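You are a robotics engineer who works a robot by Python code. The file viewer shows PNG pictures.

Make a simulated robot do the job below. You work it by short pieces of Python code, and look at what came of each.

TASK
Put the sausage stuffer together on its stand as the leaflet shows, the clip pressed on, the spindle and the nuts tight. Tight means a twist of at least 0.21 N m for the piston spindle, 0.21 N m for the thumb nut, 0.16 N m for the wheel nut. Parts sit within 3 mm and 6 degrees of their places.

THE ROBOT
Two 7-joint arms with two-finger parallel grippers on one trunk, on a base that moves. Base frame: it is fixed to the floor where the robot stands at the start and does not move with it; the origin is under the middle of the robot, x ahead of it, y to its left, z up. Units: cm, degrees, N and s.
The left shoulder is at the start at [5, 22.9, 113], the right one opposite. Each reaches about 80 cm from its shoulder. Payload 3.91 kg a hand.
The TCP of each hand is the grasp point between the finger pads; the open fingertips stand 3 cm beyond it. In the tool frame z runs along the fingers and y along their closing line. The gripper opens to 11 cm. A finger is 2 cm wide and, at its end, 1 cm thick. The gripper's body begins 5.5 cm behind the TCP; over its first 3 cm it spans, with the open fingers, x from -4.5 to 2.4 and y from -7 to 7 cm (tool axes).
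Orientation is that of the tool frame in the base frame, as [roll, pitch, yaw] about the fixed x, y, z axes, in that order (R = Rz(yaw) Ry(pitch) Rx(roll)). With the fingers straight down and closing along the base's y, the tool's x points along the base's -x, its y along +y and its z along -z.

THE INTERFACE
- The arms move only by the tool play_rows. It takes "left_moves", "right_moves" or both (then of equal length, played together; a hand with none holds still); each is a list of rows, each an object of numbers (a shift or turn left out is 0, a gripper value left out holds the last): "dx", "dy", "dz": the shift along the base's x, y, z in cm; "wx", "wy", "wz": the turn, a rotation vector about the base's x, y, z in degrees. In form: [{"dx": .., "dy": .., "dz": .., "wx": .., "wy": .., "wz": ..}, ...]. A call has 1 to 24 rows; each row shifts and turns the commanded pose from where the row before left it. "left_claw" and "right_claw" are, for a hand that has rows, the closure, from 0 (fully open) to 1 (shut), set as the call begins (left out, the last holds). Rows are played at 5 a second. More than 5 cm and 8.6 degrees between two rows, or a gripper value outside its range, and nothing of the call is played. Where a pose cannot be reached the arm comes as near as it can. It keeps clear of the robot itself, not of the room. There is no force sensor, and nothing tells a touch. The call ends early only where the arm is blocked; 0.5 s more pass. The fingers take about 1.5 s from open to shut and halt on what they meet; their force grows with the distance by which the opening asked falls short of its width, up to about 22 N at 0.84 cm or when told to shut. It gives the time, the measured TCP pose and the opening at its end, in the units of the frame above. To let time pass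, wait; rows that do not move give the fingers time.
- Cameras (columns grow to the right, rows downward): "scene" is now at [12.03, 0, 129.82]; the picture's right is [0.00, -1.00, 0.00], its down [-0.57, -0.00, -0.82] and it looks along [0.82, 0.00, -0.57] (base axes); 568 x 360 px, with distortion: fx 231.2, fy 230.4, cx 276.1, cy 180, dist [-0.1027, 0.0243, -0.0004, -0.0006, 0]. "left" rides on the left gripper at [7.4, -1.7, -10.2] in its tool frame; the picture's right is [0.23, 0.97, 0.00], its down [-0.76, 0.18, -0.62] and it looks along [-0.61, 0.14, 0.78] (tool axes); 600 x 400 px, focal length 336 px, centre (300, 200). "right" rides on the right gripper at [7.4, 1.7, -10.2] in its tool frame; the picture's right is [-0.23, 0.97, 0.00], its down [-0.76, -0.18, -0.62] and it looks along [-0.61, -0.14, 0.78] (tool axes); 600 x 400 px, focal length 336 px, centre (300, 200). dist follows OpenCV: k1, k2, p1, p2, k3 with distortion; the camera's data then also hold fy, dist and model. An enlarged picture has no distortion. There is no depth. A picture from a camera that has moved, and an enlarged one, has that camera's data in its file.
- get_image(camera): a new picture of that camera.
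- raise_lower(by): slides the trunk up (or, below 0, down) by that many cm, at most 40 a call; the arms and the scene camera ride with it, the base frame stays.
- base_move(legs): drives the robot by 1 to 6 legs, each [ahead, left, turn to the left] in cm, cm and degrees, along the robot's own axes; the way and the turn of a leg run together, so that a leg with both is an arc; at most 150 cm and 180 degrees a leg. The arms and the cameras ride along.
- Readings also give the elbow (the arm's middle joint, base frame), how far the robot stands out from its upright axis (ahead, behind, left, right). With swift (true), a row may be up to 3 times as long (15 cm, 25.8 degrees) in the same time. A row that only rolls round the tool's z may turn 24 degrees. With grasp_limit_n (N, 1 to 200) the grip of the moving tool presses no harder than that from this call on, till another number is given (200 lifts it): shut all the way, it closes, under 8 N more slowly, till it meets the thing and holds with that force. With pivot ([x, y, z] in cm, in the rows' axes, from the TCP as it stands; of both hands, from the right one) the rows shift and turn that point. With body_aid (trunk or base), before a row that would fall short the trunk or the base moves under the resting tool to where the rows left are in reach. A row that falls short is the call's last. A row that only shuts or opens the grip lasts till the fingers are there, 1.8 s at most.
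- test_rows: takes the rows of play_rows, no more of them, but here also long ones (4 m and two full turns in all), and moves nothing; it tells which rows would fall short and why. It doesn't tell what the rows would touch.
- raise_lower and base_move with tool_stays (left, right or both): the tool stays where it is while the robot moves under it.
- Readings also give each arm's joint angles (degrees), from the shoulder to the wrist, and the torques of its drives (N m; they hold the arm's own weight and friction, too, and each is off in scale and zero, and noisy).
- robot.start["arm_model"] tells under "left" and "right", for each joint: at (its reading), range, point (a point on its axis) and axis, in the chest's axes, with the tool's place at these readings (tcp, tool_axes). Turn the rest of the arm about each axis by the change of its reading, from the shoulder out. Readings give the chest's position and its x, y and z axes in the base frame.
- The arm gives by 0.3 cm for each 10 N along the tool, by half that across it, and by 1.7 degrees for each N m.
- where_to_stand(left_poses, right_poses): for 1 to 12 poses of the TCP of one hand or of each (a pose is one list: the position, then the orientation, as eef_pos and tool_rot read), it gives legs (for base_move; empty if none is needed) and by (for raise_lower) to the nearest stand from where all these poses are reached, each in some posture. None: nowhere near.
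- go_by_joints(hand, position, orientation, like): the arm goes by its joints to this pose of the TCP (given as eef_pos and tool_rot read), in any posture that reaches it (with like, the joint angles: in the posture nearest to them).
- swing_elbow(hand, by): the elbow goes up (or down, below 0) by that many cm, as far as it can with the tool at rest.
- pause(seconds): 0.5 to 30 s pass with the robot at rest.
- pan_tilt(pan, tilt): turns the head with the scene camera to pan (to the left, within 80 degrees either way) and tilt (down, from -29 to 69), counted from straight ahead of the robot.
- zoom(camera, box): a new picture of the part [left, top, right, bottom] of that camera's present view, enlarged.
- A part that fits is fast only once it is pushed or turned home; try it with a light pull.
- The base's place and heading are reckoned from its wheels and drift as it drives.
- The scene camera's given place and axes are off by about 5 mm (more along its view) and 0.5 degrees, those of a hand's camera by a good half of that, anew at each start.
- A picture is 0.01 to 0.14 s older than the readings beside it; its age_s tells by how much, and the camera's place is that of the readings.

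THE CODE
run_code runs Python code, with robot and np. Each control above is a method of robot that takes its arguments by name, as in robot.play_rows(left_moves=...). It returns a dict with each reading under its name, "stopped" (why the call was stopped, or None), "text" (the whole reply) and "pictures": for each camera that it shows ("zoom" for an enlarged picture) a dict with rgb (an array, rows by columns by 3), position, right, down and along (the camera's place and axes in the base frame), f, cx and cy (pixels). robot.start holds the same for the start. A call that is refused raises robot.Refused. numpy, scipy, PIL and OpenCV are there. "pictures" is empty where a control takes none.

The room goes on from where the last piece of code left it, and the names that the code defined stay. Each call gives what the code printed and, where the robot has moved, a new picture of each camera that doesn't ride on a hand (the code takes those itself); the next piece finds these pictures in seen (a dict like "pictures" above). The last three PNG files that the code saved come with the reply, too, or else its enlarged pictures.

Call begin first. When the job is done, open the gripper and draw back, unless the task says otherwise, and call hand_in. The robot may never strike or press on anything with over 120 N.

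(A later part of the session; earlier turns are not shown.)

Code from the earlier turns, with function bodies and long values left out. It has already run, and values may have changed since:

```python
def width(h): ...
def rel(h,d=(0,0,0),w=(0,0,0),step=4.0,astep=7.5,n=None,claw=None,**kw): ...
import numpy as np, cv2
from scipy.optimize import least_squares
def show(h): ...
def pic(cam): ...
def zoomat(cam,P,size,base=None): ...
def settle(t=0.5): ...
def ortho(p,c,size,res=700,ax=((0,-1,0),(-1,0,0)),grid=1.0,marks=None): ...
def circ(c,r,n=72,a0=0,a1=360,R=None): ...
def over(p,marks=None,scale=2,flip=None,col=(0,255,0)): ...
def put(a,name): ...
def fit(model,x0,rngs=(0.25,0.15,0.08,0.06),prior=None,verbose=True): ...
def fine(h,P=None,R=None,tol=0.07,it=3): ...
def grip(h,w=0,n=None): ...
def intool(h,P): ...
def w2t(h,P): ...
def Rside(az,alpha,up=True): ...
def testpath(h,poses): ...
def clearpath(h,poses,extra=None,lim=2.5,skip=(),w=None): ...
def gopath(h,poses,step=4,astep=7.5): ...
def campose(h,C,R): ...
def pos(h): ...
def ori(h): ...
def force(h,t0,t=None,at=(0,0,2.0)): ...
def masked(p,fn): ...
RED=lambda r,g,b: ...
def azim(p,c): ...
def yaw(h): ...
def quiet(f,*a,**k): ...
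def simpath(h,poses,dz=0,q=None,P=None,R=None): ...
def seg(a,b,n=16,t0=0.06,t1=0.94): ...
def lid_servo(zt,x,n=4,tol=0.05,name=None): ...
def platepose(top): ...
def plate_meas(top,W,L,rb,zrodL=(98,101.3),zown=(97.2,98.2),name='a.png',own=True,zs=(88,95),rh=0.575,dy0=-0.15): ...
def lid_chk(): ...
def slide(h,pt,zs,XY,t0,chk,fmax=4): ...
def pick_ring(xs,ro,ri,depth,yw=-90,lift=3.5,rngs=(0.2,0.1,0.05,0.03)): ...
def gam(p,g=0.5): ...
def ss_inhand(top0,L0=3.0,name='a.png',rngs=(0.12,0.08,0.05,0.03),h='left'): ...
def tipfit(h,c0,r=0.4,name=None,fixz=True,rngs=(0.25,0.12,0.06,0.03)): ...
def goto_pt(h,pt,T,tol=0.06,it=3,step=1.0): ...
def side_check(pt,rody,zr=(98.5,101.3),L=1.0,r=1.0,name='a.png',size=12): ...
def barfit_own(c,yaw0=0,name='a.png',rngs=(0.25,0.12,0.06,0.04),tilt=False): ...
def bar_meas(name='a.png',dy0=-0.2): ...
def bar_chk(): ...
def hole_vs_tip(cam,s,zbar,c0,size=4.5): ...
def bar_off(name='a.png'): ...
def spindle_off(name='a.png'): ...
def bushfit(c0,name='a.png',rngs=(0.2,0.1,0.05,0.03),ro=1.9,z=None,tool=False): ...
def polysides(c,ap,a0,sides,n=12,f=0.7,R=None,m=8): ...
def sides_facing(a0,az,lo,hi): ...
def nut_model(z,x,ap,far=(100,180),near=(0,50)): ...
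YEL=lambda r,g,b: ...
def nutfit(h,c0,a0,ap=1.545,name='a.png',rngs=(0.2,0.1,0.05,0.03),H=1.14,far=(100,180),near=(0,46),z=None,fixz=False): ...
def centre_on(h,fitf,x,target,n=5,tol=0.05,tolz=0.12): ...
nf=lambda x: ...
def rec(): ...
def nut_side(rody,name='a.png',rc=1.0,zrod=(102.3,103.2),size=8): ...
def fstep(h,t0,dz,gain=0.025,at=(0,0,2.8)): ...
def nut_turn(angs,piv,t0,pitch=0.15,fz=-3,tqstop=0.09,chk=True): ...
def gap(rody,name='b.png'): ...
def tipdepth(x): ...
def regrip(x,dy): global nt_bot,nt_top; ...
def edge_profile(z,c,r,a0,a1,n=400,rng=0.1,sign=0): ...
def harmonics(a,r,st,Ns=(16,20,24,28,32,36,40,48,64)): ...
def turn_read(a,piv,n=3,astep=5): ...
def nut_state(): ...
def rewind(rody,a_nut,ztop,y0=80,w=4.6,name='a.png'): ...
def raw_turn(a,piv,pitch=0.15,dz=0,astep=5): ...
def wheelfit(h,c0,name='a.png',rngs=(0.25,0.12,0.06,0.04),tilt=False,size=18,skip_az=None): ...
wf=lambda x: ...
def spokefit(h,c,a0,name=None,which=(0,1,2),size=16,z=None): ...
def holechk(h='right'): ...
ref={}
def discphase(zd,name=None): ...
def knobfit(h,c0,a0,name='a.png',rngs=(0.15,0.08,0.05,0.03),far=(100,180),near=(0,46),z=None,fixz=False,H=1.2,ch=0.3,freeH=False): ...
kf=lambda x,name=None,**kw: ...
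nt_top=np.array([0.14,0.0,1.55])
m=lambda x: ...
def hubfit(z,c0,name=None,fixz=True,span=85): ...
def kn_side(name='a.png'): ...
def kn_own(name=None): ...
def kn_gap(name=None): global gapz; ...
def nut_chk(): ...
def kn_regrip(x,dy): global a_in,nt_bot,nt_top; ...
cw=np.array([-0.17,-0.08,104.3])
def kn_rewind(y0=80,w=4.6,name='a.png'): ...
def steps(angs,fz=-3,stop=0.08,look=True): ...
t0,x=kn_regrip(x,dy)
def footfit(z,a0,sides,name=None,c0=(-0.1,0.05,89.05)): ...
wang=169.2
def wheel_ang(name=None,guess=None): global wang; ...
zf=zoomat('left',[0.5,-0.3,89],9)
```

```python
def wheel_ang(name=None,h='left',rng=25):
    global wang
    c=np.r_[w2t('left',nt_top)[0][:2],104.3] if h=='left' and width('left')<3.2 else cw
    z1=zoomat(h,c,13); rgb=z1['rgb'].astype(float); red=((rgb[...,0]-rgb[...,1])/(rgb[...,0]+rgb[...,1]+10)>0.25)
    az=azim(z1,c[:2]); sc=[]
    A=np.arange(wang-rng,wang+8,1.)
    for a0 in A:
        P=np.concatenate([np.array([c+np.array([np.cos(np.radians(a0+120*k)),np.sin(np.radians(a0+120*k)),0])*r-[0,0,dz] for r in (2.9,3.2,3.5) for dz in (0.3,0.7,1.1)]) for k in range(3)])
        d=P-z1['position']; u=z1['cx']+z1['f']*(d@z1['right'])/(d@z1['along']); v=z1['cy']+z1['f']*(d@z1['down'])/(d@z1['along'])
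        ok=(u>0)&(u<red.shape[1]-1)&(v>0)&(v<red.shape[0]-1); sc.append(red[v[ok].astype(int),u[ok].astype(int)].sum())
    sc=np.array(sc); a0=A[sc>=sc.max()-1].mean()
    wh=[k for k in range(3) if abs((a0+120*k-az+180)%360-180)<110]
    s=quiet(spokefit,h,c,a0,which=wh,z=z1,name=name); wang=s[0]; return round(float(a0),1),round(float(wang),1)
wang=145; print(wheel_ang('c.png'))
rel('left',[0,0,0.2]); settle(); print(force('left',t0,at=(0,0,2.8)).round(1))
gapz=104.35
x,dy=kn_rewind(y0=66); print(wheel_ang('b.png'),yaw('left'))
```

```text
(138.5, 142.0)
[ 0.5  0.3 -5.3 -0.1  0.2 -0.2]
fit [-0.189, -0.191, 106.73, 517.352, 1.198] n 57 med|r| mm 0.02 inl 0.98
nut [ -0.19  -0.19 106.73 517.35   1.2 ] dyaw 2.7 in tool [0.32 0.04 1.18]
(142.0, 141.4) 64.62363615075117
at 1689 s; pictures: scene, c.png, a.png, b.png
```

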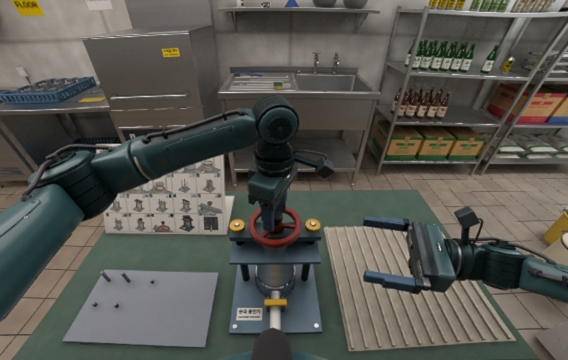

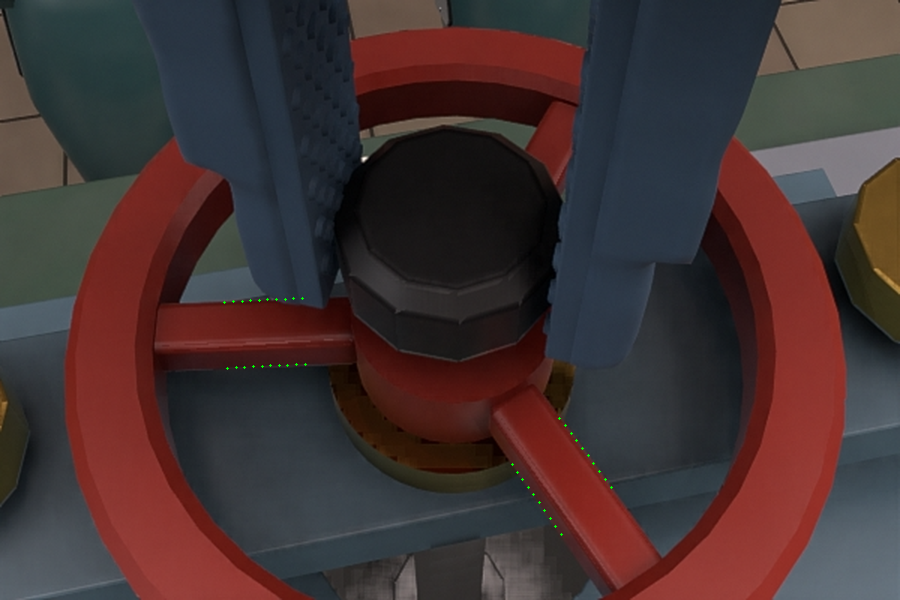

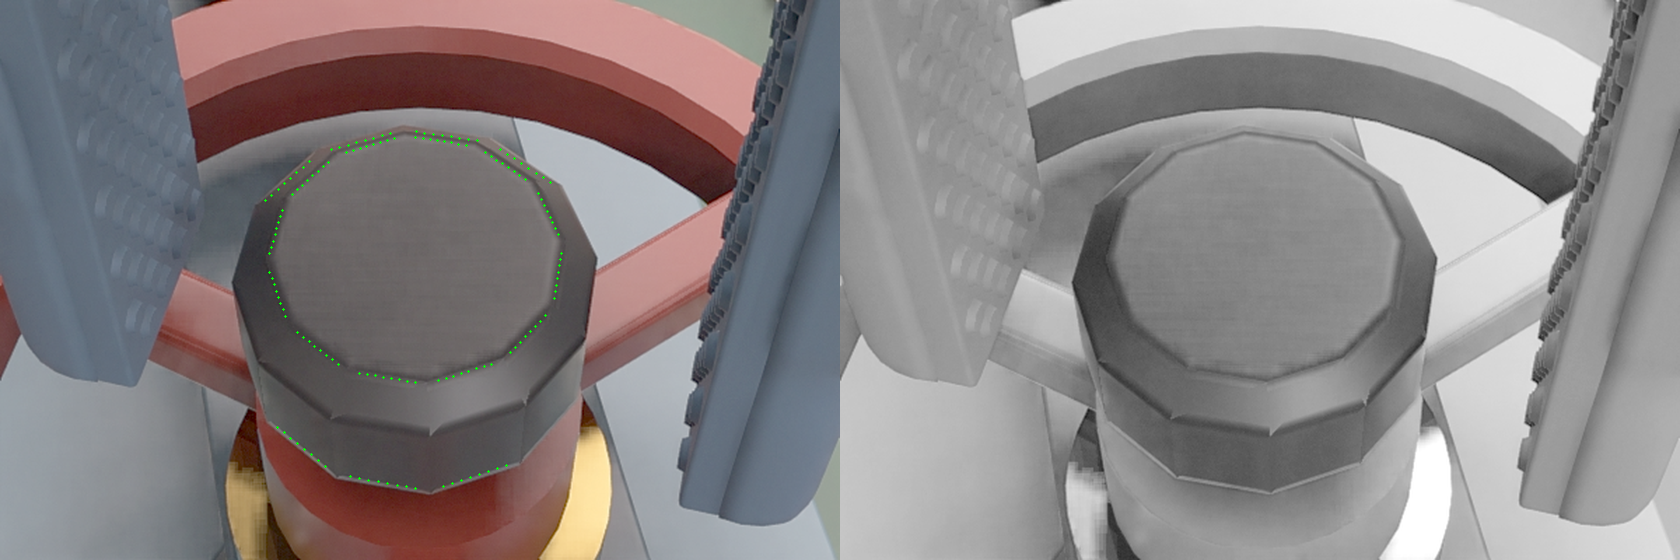

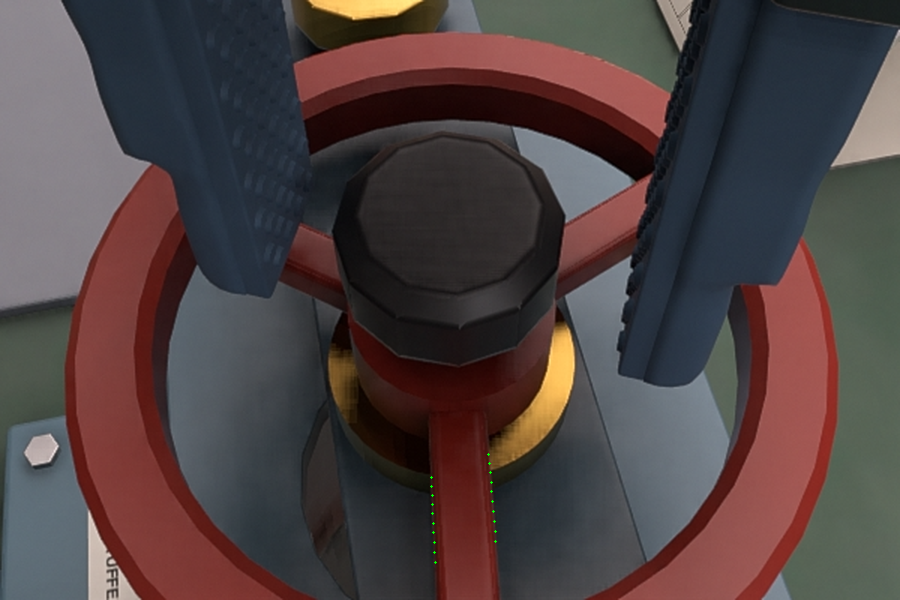

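```python
e=intool('left',x[:3])-np.array([0.12,0,1.5]); rel('left',ori('left')@e*[0.6,0.6,1],[0,0,37.3-yaw('left')]); settle()
zd=zoomat('left',[-1.7,3.7,86.8],7); print(zd['position'])
put(over(gam(zd),[circ([-0.1,0.05,86.8],4.11,60)],2),'a.png')
```

```text
[ -5.21  -6.08 118.63]
at 1691 s; pictures: scene, a.png
```

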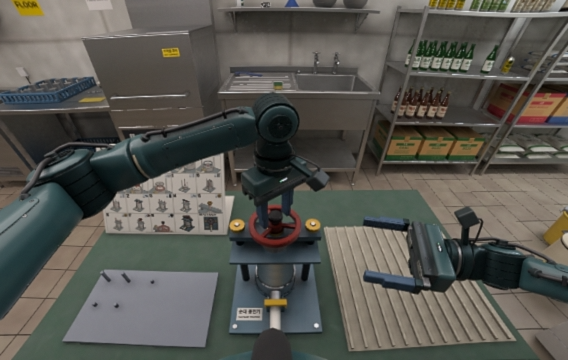

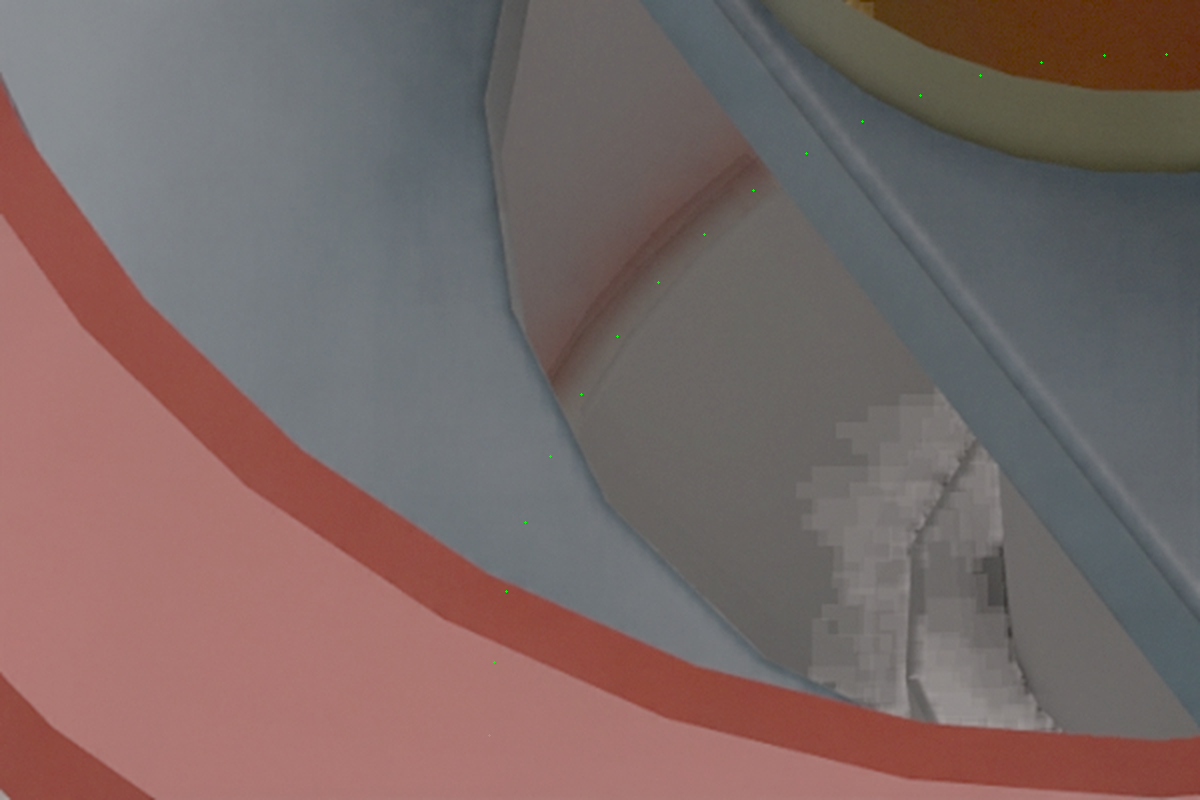

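```python
x=kf(x,'a.png'); dy=(x[3]-90-yaw('left')+15)%30-15; print(x,dy)
t0,x=kn_regrip(x,dy); piv=(nt_top[0]-0.10,0.02)
rel('left',[0,0,-0.08]); settle(); print(force('left',t0,at=(0,0,2.8))[:3], wheel_ang())
ok=steps([6,6,6,6,6],fz=-3,stop=0.29)
wheel_ang('b.png')
```

```text
[ -0.15  -0.04 106.73 517.19   1.37] -0.03241826661906089
in tool [ 0.09 -0.05  1.6 ]
w 2.82 top [ 0.09 -0.    1.58] F [-1.8  1.8 -0.7] tq7 base 0.08
[-1.35  1.37 -0.32] (137.9, 141.5)
yaw 31.8 T 0.085 later 0.105 w 2.82 F [ 0.2 -1.   0.1] z 104.28 ('wheel', (133.5, 136.0))
yaw 25.8 T 0.205 later 0.185 w 2.82 F [-1.6  0.  -4.1] z 104.37 ('wheel', (130.5, 130.7))
yaw 19.7 T 0.185 later 0.195 w 2.82 F [-1.5  1.1 -4. ] z 104.37 ('wheel', (128.7, 128.1))
yaw 13.7 T 0.205 later 0.215 w 2.82 F [-3.1  2.1 -2.8] z 104.42 ('wheel', (123.1, 123.6))
yaw 7.9 T 0.235 later 0.205 w 2.82 F [-3.1 -0.4 -2.7] z 104.38 ('wheel', (117.1, 117.9))
at 1700 s; pictures: scene, a.png, b.png
```

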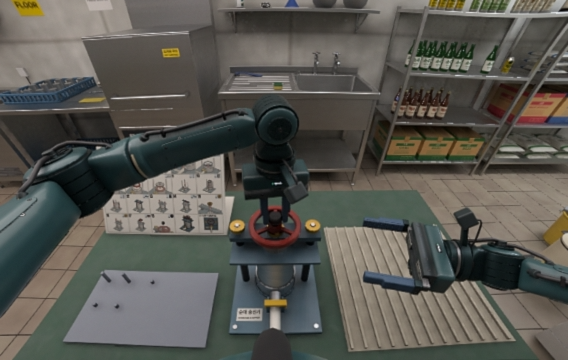

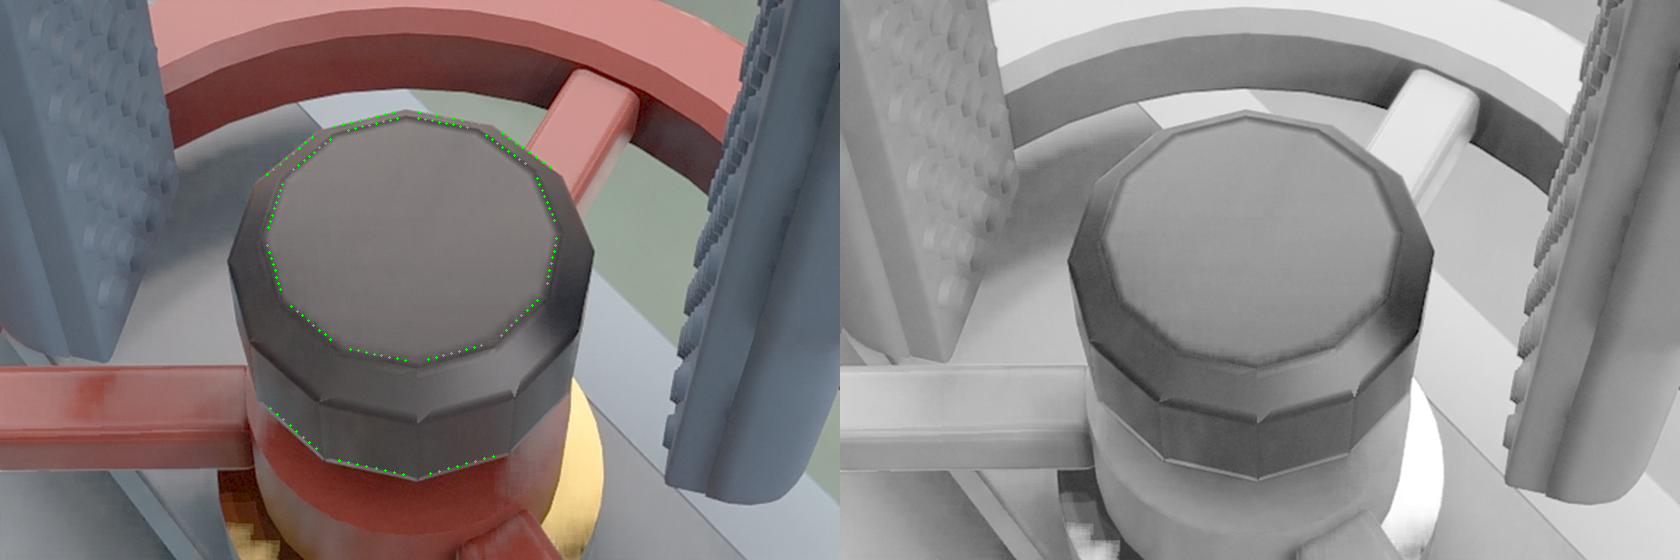

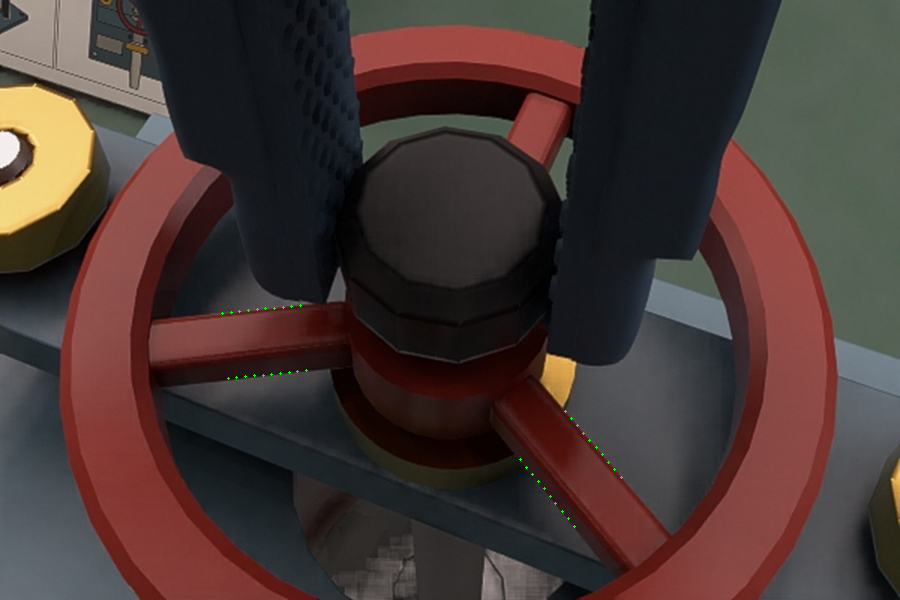

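```python
rel('left',[0,0,0.1]); grip('left',4.6)
Rl=Rside(70,103); Pl=campose('right',[-12,-28,102.7],Rl); print(Pl,clearpath('right',[(Pl,Rl)],lim=4)); simpath('right',[(Pl,Rl)]); print(testpath('right',[(Pl,Rl)]))
```

```text
[ -9.63 -16.52  97.78] {}
  q [  24.   66.  -74.  104.   22.   53. -157.] err 0.00 margin 15 elbow [-33. -50. 112.] {}
every row is in reach
at 1701 s; pictures: scene
```

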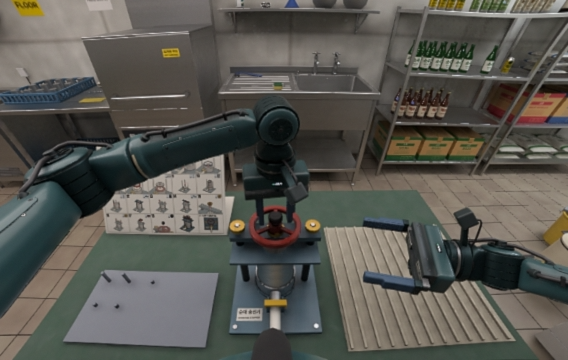

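```python
gopath('right',[(Pl,Rl)],step=2.5); fine('right',Pl,Rl); show('right')
zg=zoomat('right',[0,0,103],6); print(zg['position']); put(over(gam(zg),None,2),'a.png')
put(pic('right')['rgb'],'b.png')
```

```text
right P [ -9.72 -16.62  97.74] rot(vs down) [ 94.93  66.53 -75.07] w 11.0 j [  25.2   66.9  -75.3  105.1   22.5   53.2 -157.6] tq [ 6.94  7.54  5.18  1.83  0.07  0.85 -0.09] elbow [-32.7  -50.35 111.76] chest [-44.08   0.09 124.29]
[-12.23 -28.51 102.82]
at 1706 s; pictures: scene, a.png, b.png
```

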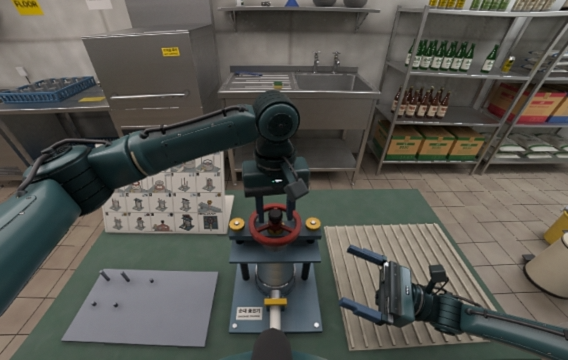

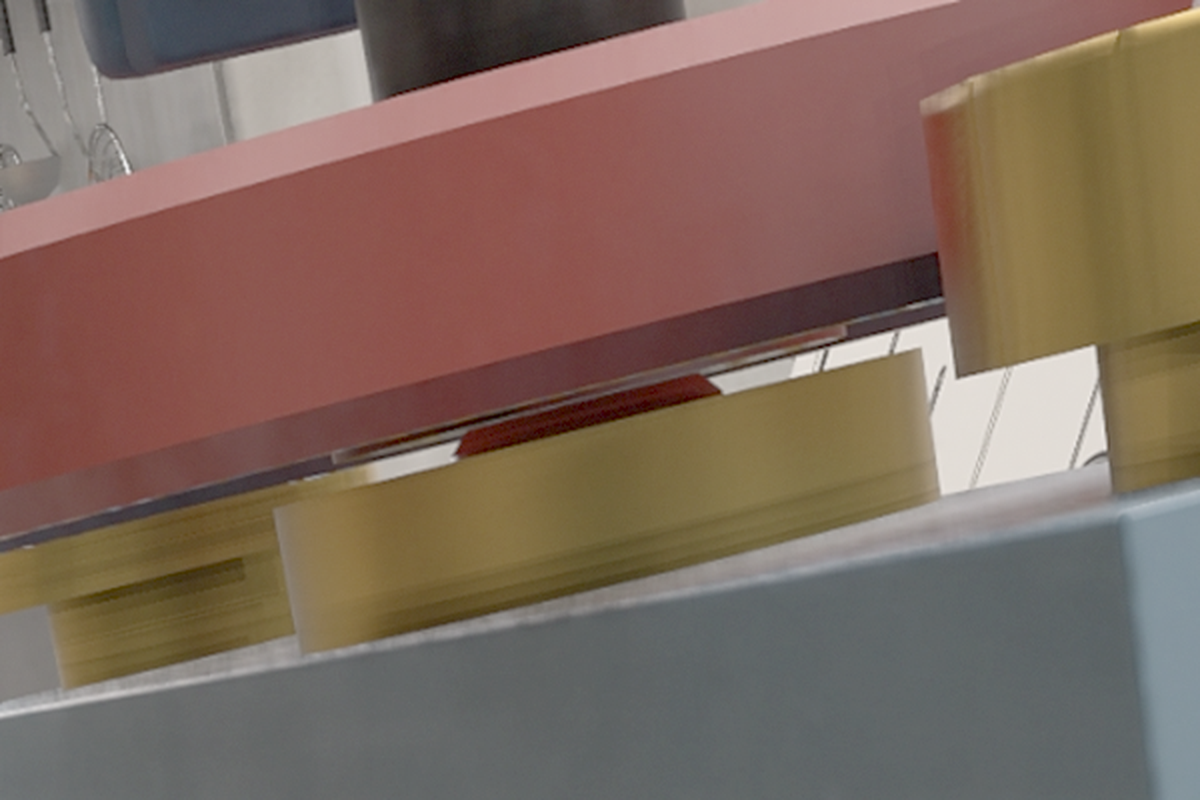

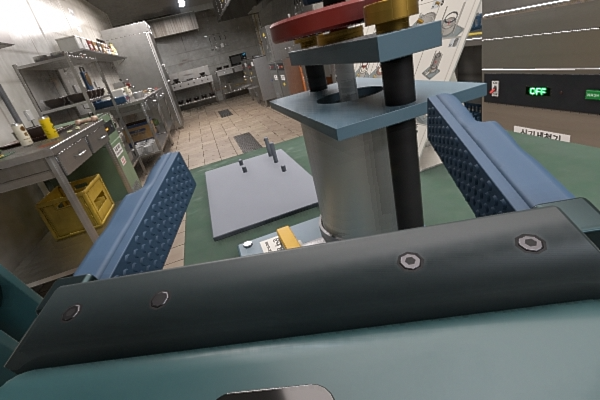

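```python
rel('left',[0,0,0.3],[0,0,-72-yaw('left')],astep=20); settle()
zd=zoomat('left',[-1.8,-3.7,86.8],7); print(zd['position'],wheel_ang('b.png'))
put(over(gam(zd),[circ([-0.1,0.05,86.8],4.11,60)],2),'a.png')
put(ortho(gam(zd),[-1.9,-3.6,86.8],2.8,res=900),'c.png')
```

```text
[ -4.42   6.71 118.87] (114.9, 117.2)
at 1708 s; pictures: scene, b.png, a.png, c.png
```

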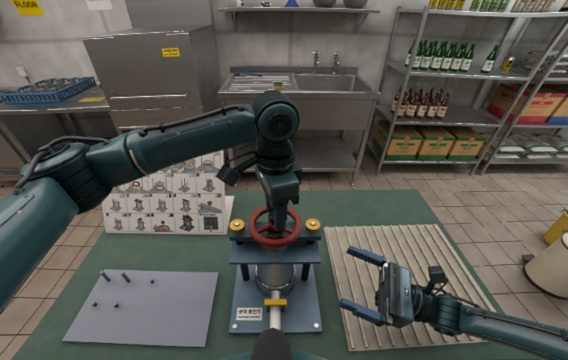

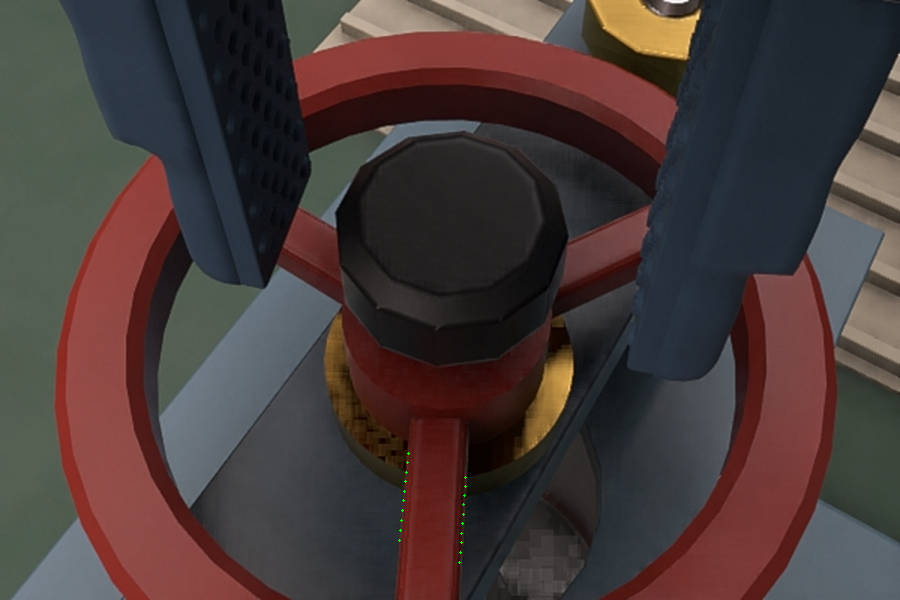

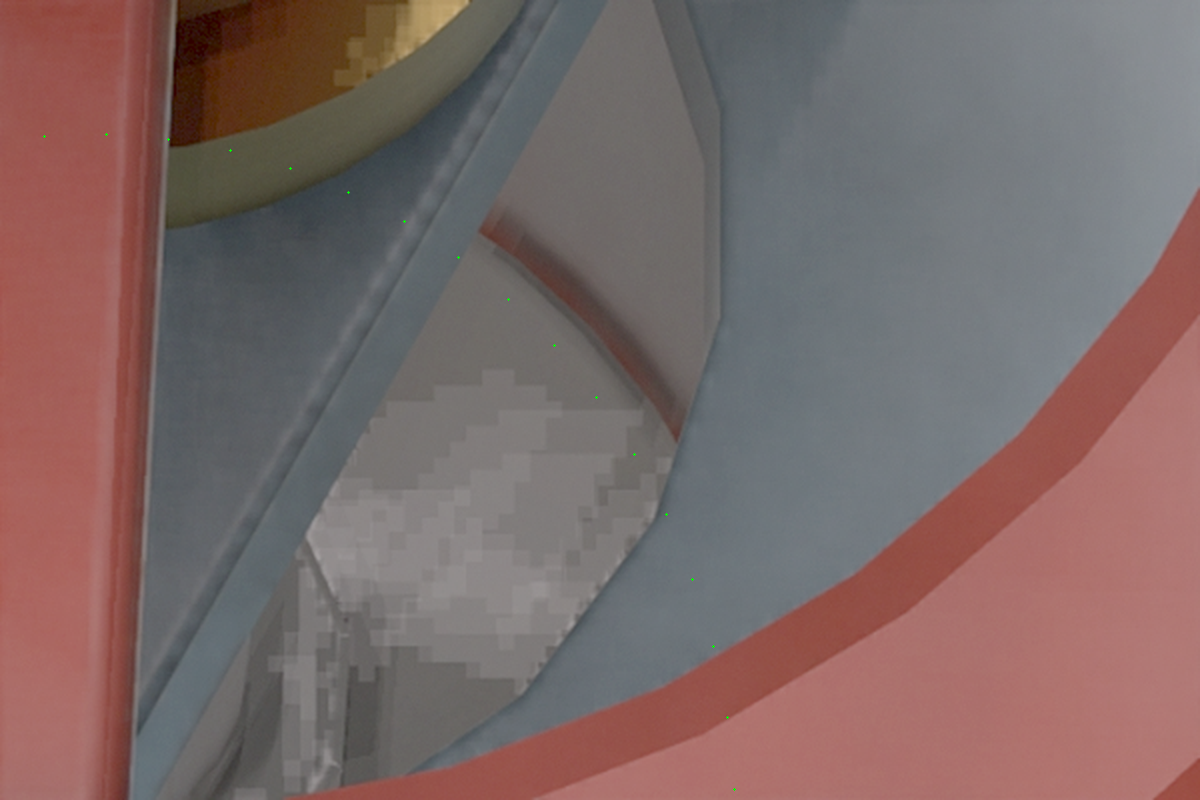

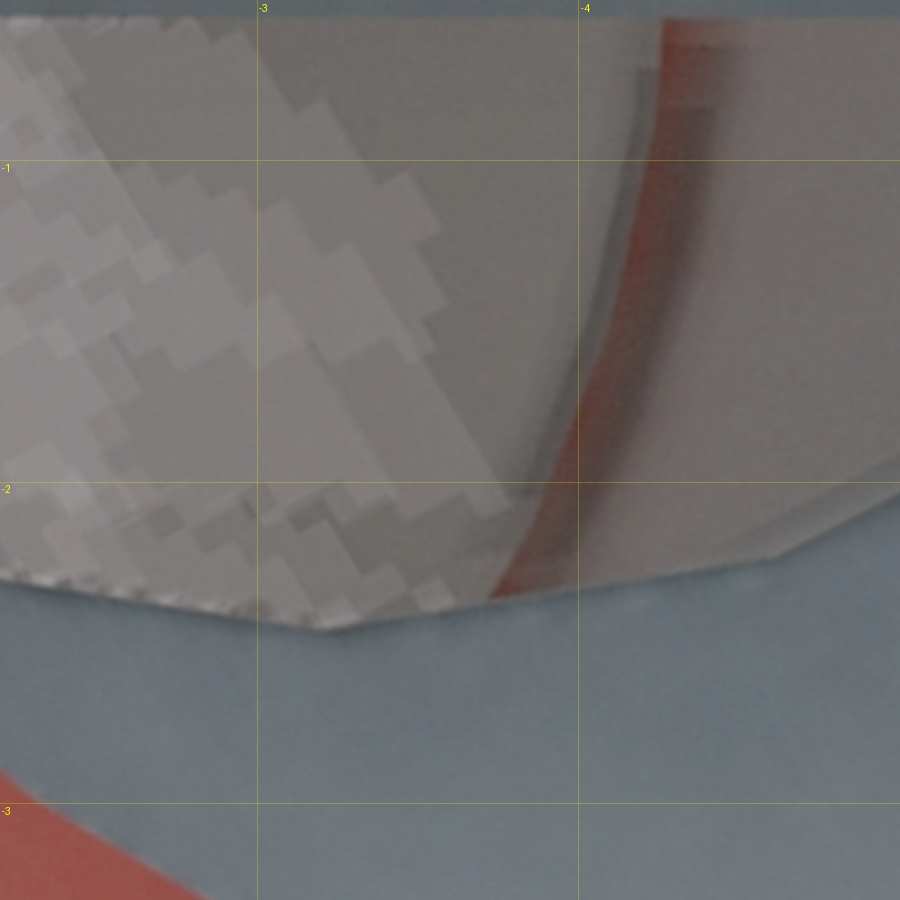

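```python
def discfit(zd,a0,a1,rr=4.4,Rc=4.3):
    c=np.array([-0.1,0.05,86.8]); g=masked(zd,lambda r,g,b:((r-g)/(r+g+10))/0.15)
    a,r,st=edge_profile(g,c,rr,a0,a1,n=160,rng=0.12,sign=1); ok=st>0
    Q=np.stack([c[0]+r*np.cos(np.radians(a)),c[1]+r*np.sin(np.radians(a))],1)[ok]; res=[]
    def f(x,ph):
        d=Q-x; an=np.degrees(np.arctan2(d[:,1],d[:,0])); k=np.abs((an-ph+4.5)%9-4.5)
        return np.hypot(d[:,0],d[:,1])-Rc*np.cos(np.radians(4.5))/np.cos(np.radians(4.5-k))
    for ph in np.arange(0,9,0.25):
        s=least_squares(f,[-0.1,-0.05],args=(ph,),loss='soft_l1',f_scale=0.004); res.append((round(float(np.std(s.fun)),4),float(ph),s.x.round(2).tolist()))
    res.sort(); print(len(Q),res[:3],res[-1]); return res[0][1]
discfit(ref['disc'],232.5,250); discfit(zd,240,263,rr=4.37); ref['disc2']=zd
```

```text
160 [(0.0021, 2.75, [-0.21, -0.01]), (0.0021, 3.0, [-0.22, -0.01]), (0.0022, 3.25, [-0.22, -0.01])] (0.0077, 8.0, [-0.24, 0.01])
160 [(0.002, 1.0, [-0.27, 0.03]), (0.0021, 1.25, [-0.27, 0.03]), (0.0023, 0.75, [-0.26, 0.03])] (0.009, 5.5, [-0.28, 0.03])
at 1708 s; pictures: none, as the robot has not moved
```

```python
zf2=zoomat('left',[-0.8,-0.8,89],5)
def big(z,c,size,name):
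    im=ortho(gam(z),c,size,res=1000,grid=0.5); a=np.asarray(im).astype(float); 
    put(np.clip((a-70)*3,0,255).astype(np.uint8),name)
big(zf2,[-0.7,-0.4,89.05],3,'a.png'); big(ref['foot'],[-1.0,-0.1,89.05],3,'b.png')
```

```text
at 1708 s; pictures: a.png, b.png
```

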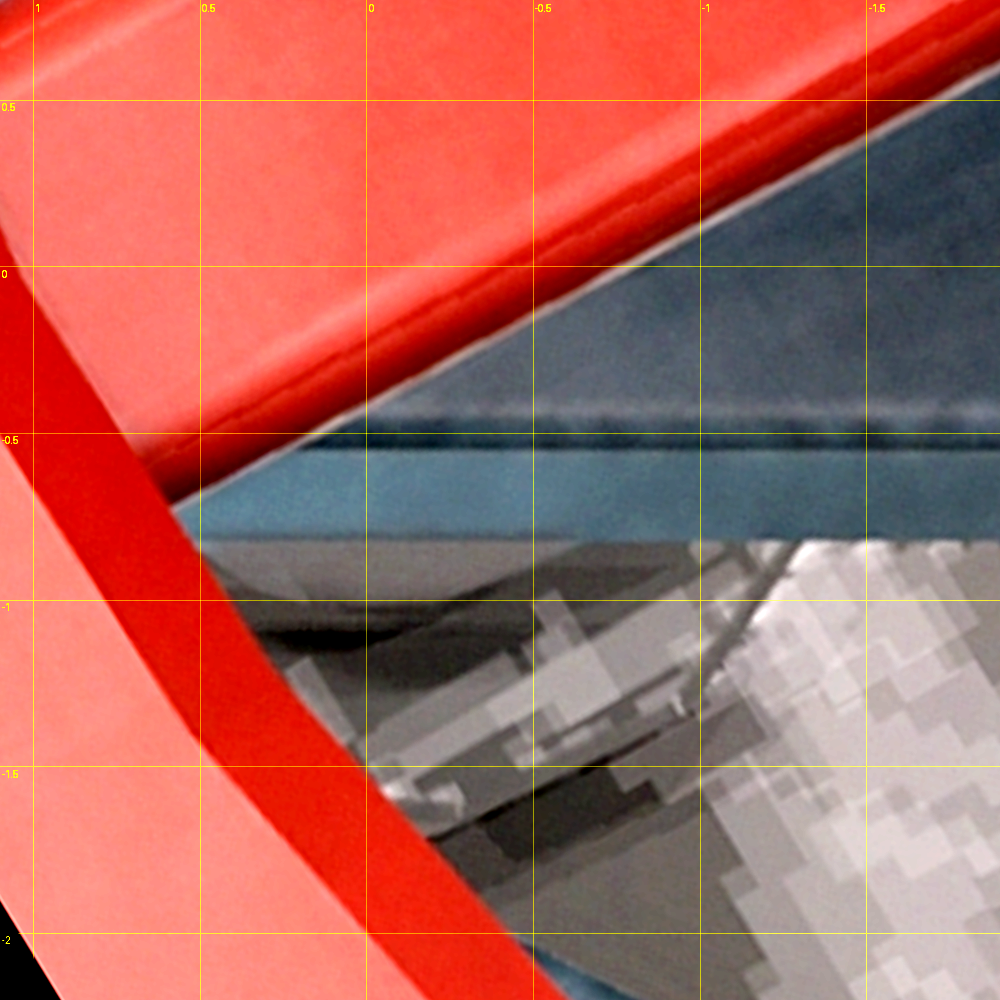

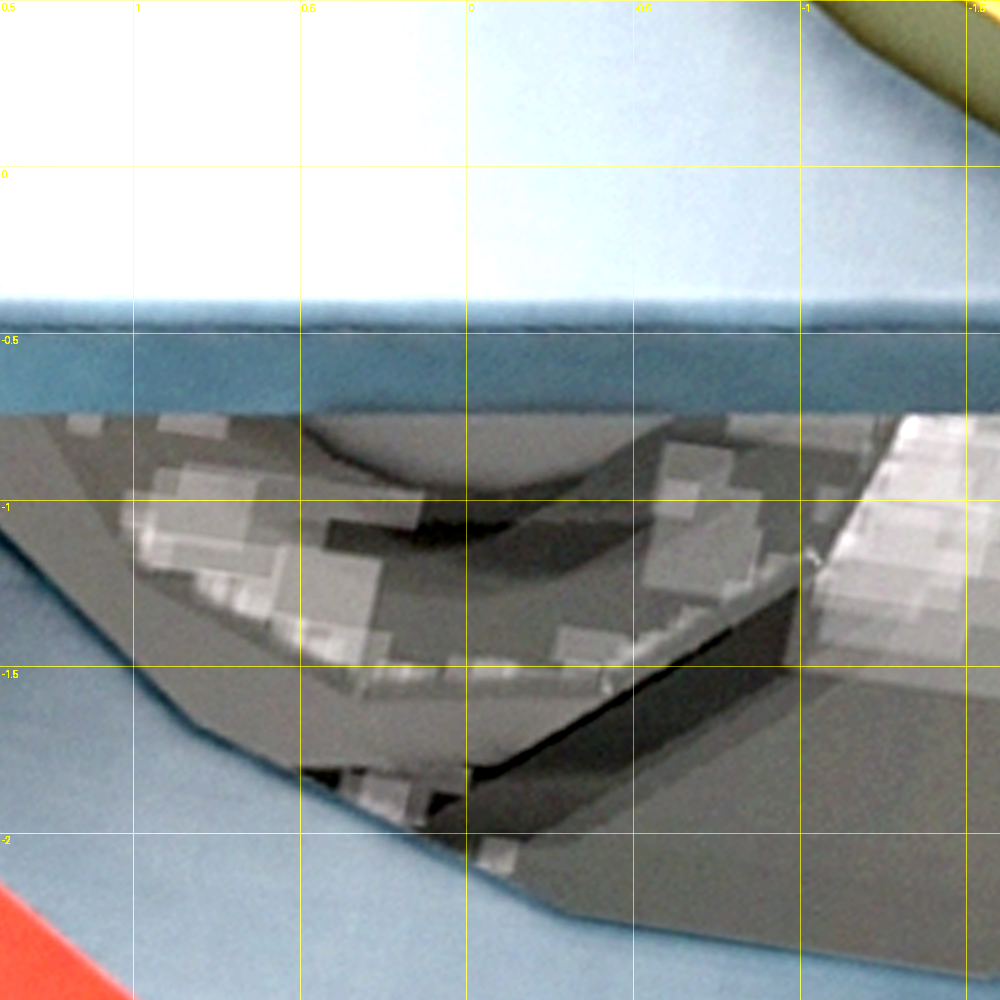

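```python
rel('left',[0,0,-0.3],[0,0,-50.5-yaw('left')],astep=20); settle()
x=knobfit('left',[-0.2,0.05,106.75],39.5,H=1.28,fixz=True,far=(115,180),rngs=(0.3,0.2,0.1,0.05,0.03),name='a.png'); dy=(x[3]-90-yaw('left')+15)%30-15; print(dy,intool('left',x[:3]))
```

```text
fit [-0.218, -0.021, 106.75, 39.767, 1.365] n 61 med|r| mm 0.02 inl 0.98
0.4169690132853958 [0.06 0.04 1.55]
at 1709 s; pictures: scene, a.png
```

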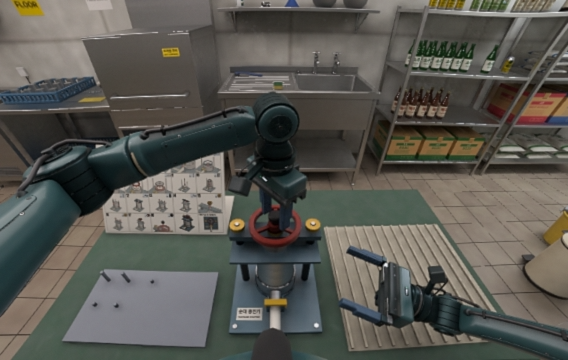

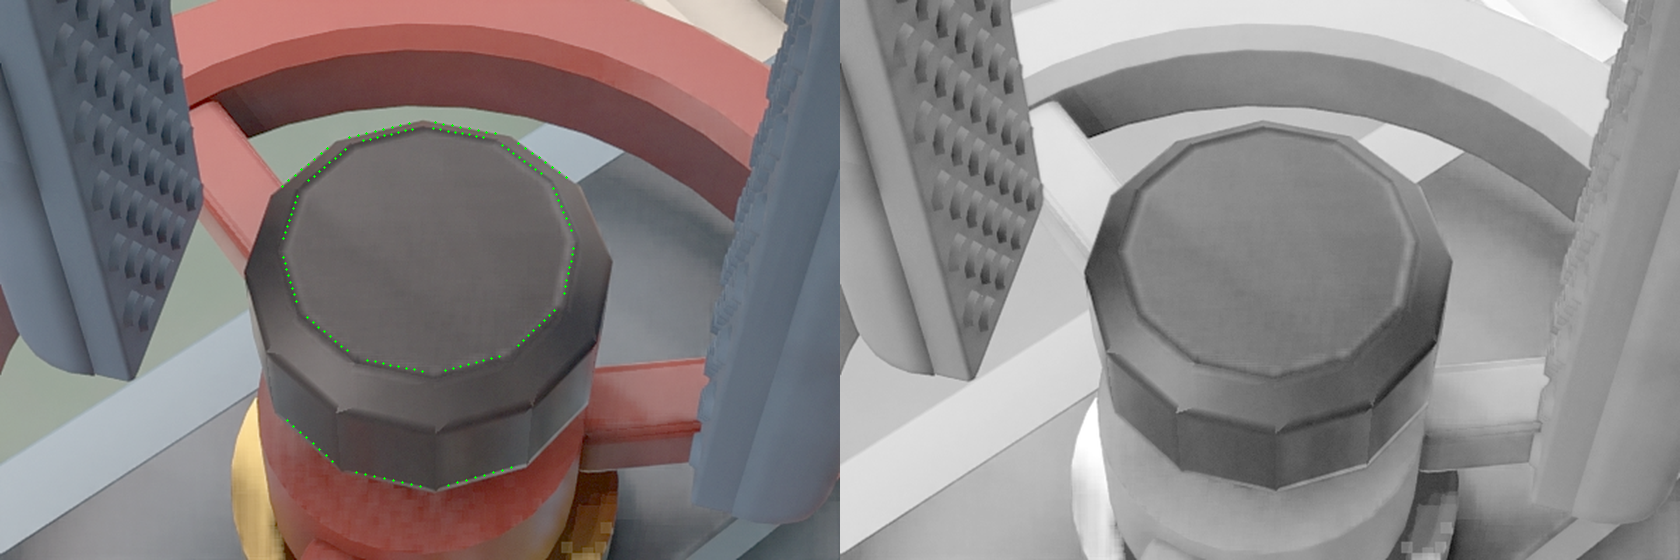

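```python
t0,x=kn_regrip(x,dy); piv=(nt_top[0]-0.10,0.02)
rel('left',[0,0,-0.08]); settle(); print(force('left',t0,at=(0,0,2.8))[:3], wheel_ang())
ok=steps([5,5,5],fz=-2,stop=0.3)
def disc_now(name=None):
    C=pos('left')+ori('left')@np.array([7.4,-1.7,-10.2]); c=np.array([-0.2,0.03]); A=np.arange(200,300,0.5); vis=[]
    for a in A:
        P=np.r_[c+4.33*np.array([np.cos(np.radians(a)),np.sin(np.radians(a))]),86.8]
        at=lambda z:P+(C-P)*(z-P[2])/(C[2]-P[2])
        vis.append(np.hypot(*(at(97.65)[:2]-[-0.1,0]))<2.8 and np.hypot(*(at(96.9)[:2]-[-0.1,0]))<2.8 and at(100.6)[0]<-2.25 and np.hypot(*at(104.3)[:2])<4.2)
    A=A[np.array(vis)]
    if len(A)<20: return None
    am=np.radians(A.mean()); P=np.r_[c+4.3*np.array([np.cos(am),np.sin(am)]),86.8]; zd=zoomat('left',P,7)
    if name: put(ortho(gam(zd),P,3,res=800),name)
    print('arc',A[0],A[-1],end=' '); return discfit(zd,A[0]+0.5,A[-1]-0.5,rr=4.38)
print(disc_now('b.png'))
```

```text
in tool [0.06 0.04 1.55]
w 2.81 top [ 0.06 -0.    1.56] F [-0.7 -0.8 -0.2] tq7 base 0.04
[-0.47 -0.97 -0.48] (113.7, 116.7)
yaw -55.3 T 0.155 later 0.125 w 2.81 F [-1.9  1.3 -2.4] z 104.40 ('wheel', (108.7, 112.5))
yaw -60.4 T 0.215 later 0.175 w 2.81 F [-0.5  0.2 -3. ] z 104.47 ('wheel', (103.5, 107.8))
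yaw -65.2 T 0.145 later 0.155 w 2.81 F [-0.4 -0.  -2.8] z 104.36 ('wheel', (99.3, 103.1))
arc 249.0 270.0 numpy/_core/_methods.py:222: RuntimeWarning: Degrees of freedom <= 0 for slice
  ret = _var(a, axis=axis, dtype=dtype, out=out, ddof=ddof,
numpy/_core/_methods.py:180: RuntimeWarning: invalid value encountered in divide
  arrmean = um.true_divide(arrmean, div, out=arrmean,
numpy/_core/_methods.py:214: RuntimeWarning: invalid value encountered in scalar divide
  ret = ret.dtype.type(ret / rcount)
0 [(nan, 0.0, [-0.1, -0.05]), (nan, 0.25, [-0.1, -0.05]), (nan, 0.5, [-0.1, -0.05])] (nan, 8.75, [-0.1, -0.05])
0.0
at 1715 s; pictures: scene, b.png
```

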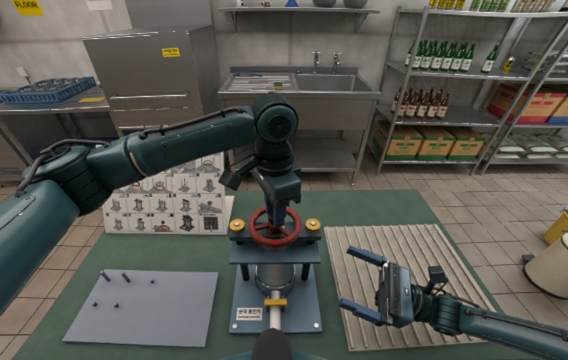

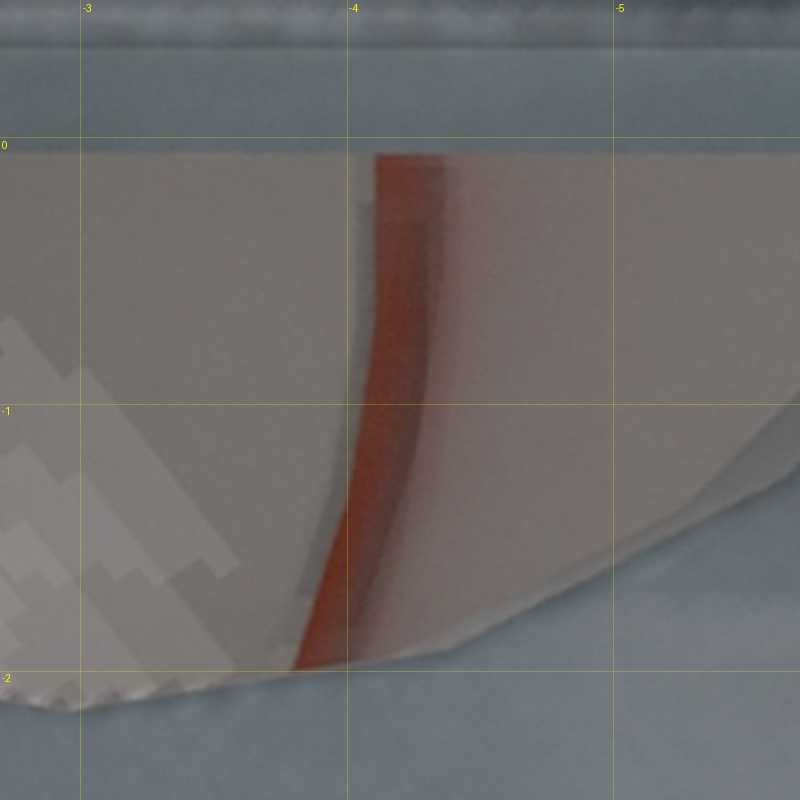

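```python
def discfit(zd,a0,a1,rr=4.3,Rc=4.3):
    c=np.array([-0.1,0.05,86.8]); g=masked(zd,lambda r,g,b:((r-g)/(r+g+10))/0.2)
    a,r,st=edge_profile(g,c,4.3,a0,a1,n=160,rng=0.25,sign=1); ok=(st>0)&(np.abs(r-np.median(r))<0.1)
    Q=np.stack([c[0]+r*np.cos(np.radians(a)),c[1]+r*np.sin(np.radians(a))],1)[ok]; res=[]
    if len(Q)<30: return None
    def f(x,ph):
        d=Q-x; an=np.degrees(np.arctan2(d[:,1],d[:,0])); k=np.abs((an-ph+4.5)%9-4.5)
        return np.hypot(d[:,0],d[:,1])-Rc*np.cos(np.radians(4.5))/np.cos(np.radians(4.5-k))
    for ph in np.arange(0,9,0.25):
        s=least_squares(f,[-0.1,-0.05],args=(ph,),loss='soft_l1',f_scale=0.004); res.append((round(float(np.mean(np.abs(s.fun))),4),float(ph),s.x.round(2).tolist()))
    res.sort(); print(len(Q),res[0],res[-1][0]); return res[0][1]
print(disc_now())
for i in range(9):
    F=force('left',t0,at=(0,0,2.8))
    if F[2]<-13: break
    rel('left',[0,0,-0.11]); settle()
print(force('left',t0,at=(0,0,2.8)).round(2),wheel_ang(),width('left'),disc_now())
for i in range(5):
    ok=steps([3],fz=-14,stop=0.34); print('   disc',disc_now('b.png'))
    if not ok: break
wheel_ang('a.png')
```

```text
arc 249.0 270.0 160 (0.0011, 4.5, [-0.35, 0.19]) 0.0054
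4.5
arc 249.0 270.0 160 (0.0011, 4.25, [-0.29, 0.18]) 0.0066
[ -0.52  -1.55 -15.03   0.05  -0.08  -0.02] (98.6, 102.9) 2.81 4.25
yaw -67.9 T 0.275 later 0.235 w 2.8 F [ -2.2  -0.9 -13.5] z 104.32 ('wheel', (97.4, 102.4))
arc 245.5 266.0 160 (0.0009, 4.0, [-0.24, 0.2]) 0.006
   disc 4.0
yaw -71.0 T 0.285 later 0.255 w 2.81 F [ -2.6  -0.5 -11.9] z 104.24 ('wheel', (96.4, 99.3))
arc 243.5 263.5 160 (0.0011, 2.75, [-0.29, 0.07]) 0.0067
   disc 2.75
yaw -74.1 T 0.315 later 0.285 w 2.83 F [ -2.5   0.7 -12.2] z 104.30 ('wheel', (96.8, 99.1))
arc 240.0 259.5 160 (0.0011, 1.0, [-0.25, 0.09]) 0.0067
   disc 1.0
yaw -77.0 T 0.315 later 0.265 w 2.88 F [ -4.   -0.6 -11.9] z 104.21 ('wheel', (95.6, 98.3))
arc 236.5 255.0 160 (0.0015, 1.0, [-0.14, 0.04]) 0.0067
   disc 1.0
yaw -80.1 T 0.255 later 0.215 w 2.87 F [ -2.9  -0.6 -11.8] z 104.10 ('wheel', (95.3, 99.5))
arc 234.5 252.5 160 (0.0018, 1.0, [-0.24, 0.11]) 0.0078
   disc 1.0
at 1725 s; pictures: scene, b.png, a.png
```

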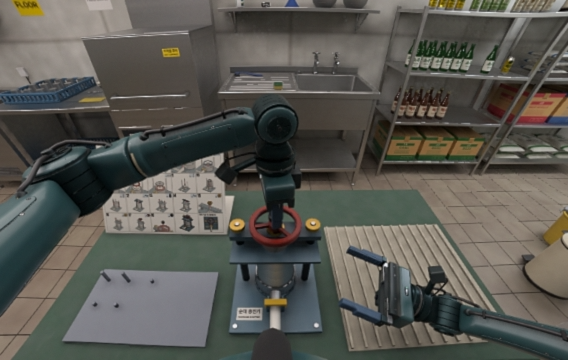

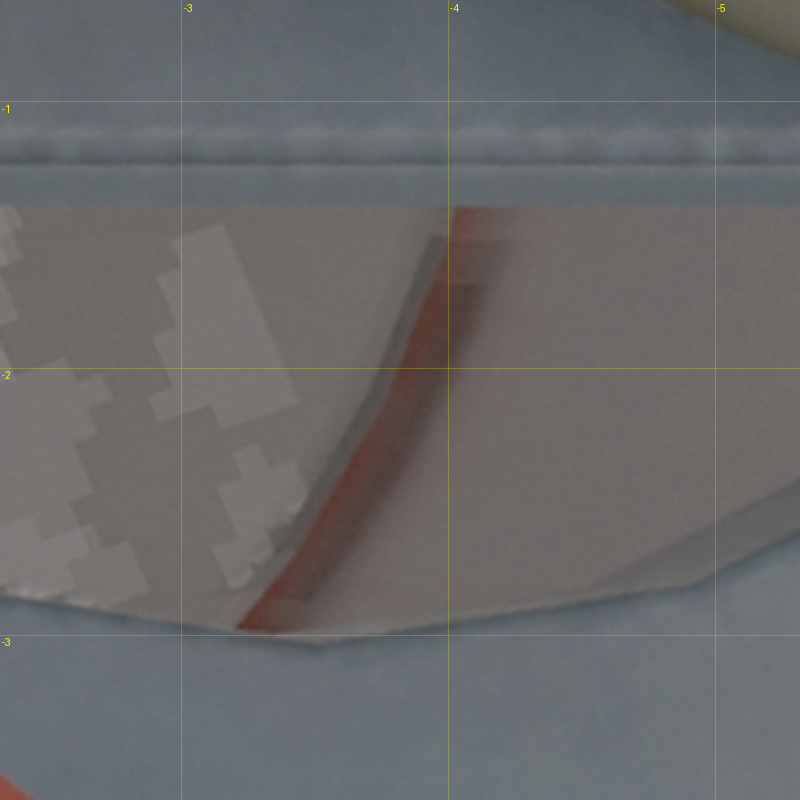

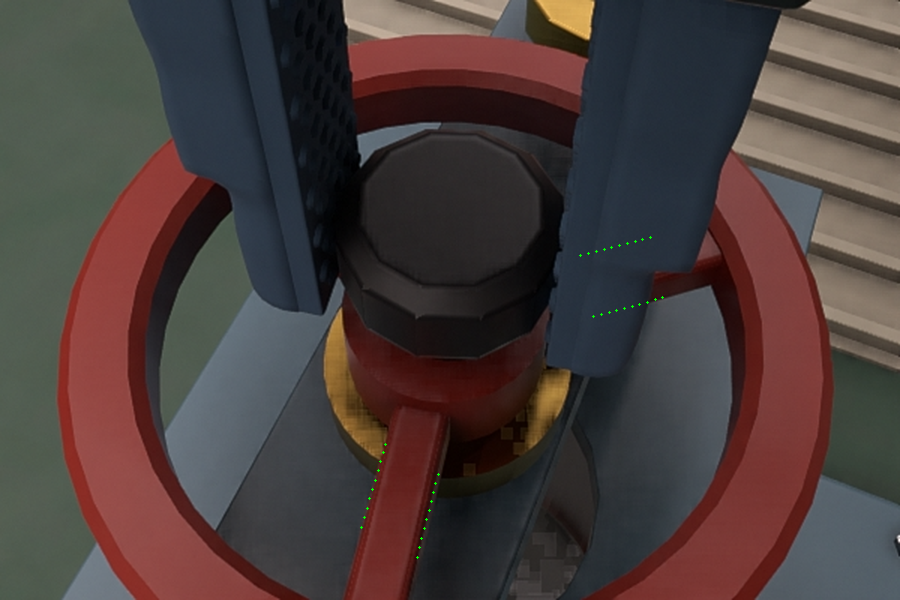

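```python
rel('left',[0,0,0.35]); settle(); print(force('left',t0,at=(0,0,2.8)).round(1))
grip('left',4.6); rel('left',[0,0,0.3],[0,0,-39.5-yaw('left')],astep=20); settle()
x=knobfit('left',[-0.2,0.02,106.75],51,H=1.28,fixz=True,far=(115,180),rngs=(0.3,0.2,0.1,0.05,0.03),name='a.png'); dy=(x[3]-90-yaw('left')+15)%30-15; print(dy,intool('left',x[:3]))
print(wheel_ang('b.png'))
```

```text
[-2.4 -0.1 -4.5  0.   0.  -0.2]
fit [-0.151, -0.022, 106.75, 51.471, 1.377] n 61 med|r| mm 0.02 inl 0.98
0.8392521811153699 [-0.01 -0.01  1.46]
(98.0, 99.3)
at 1728 s; pictures: scene, a.png, b.png
```

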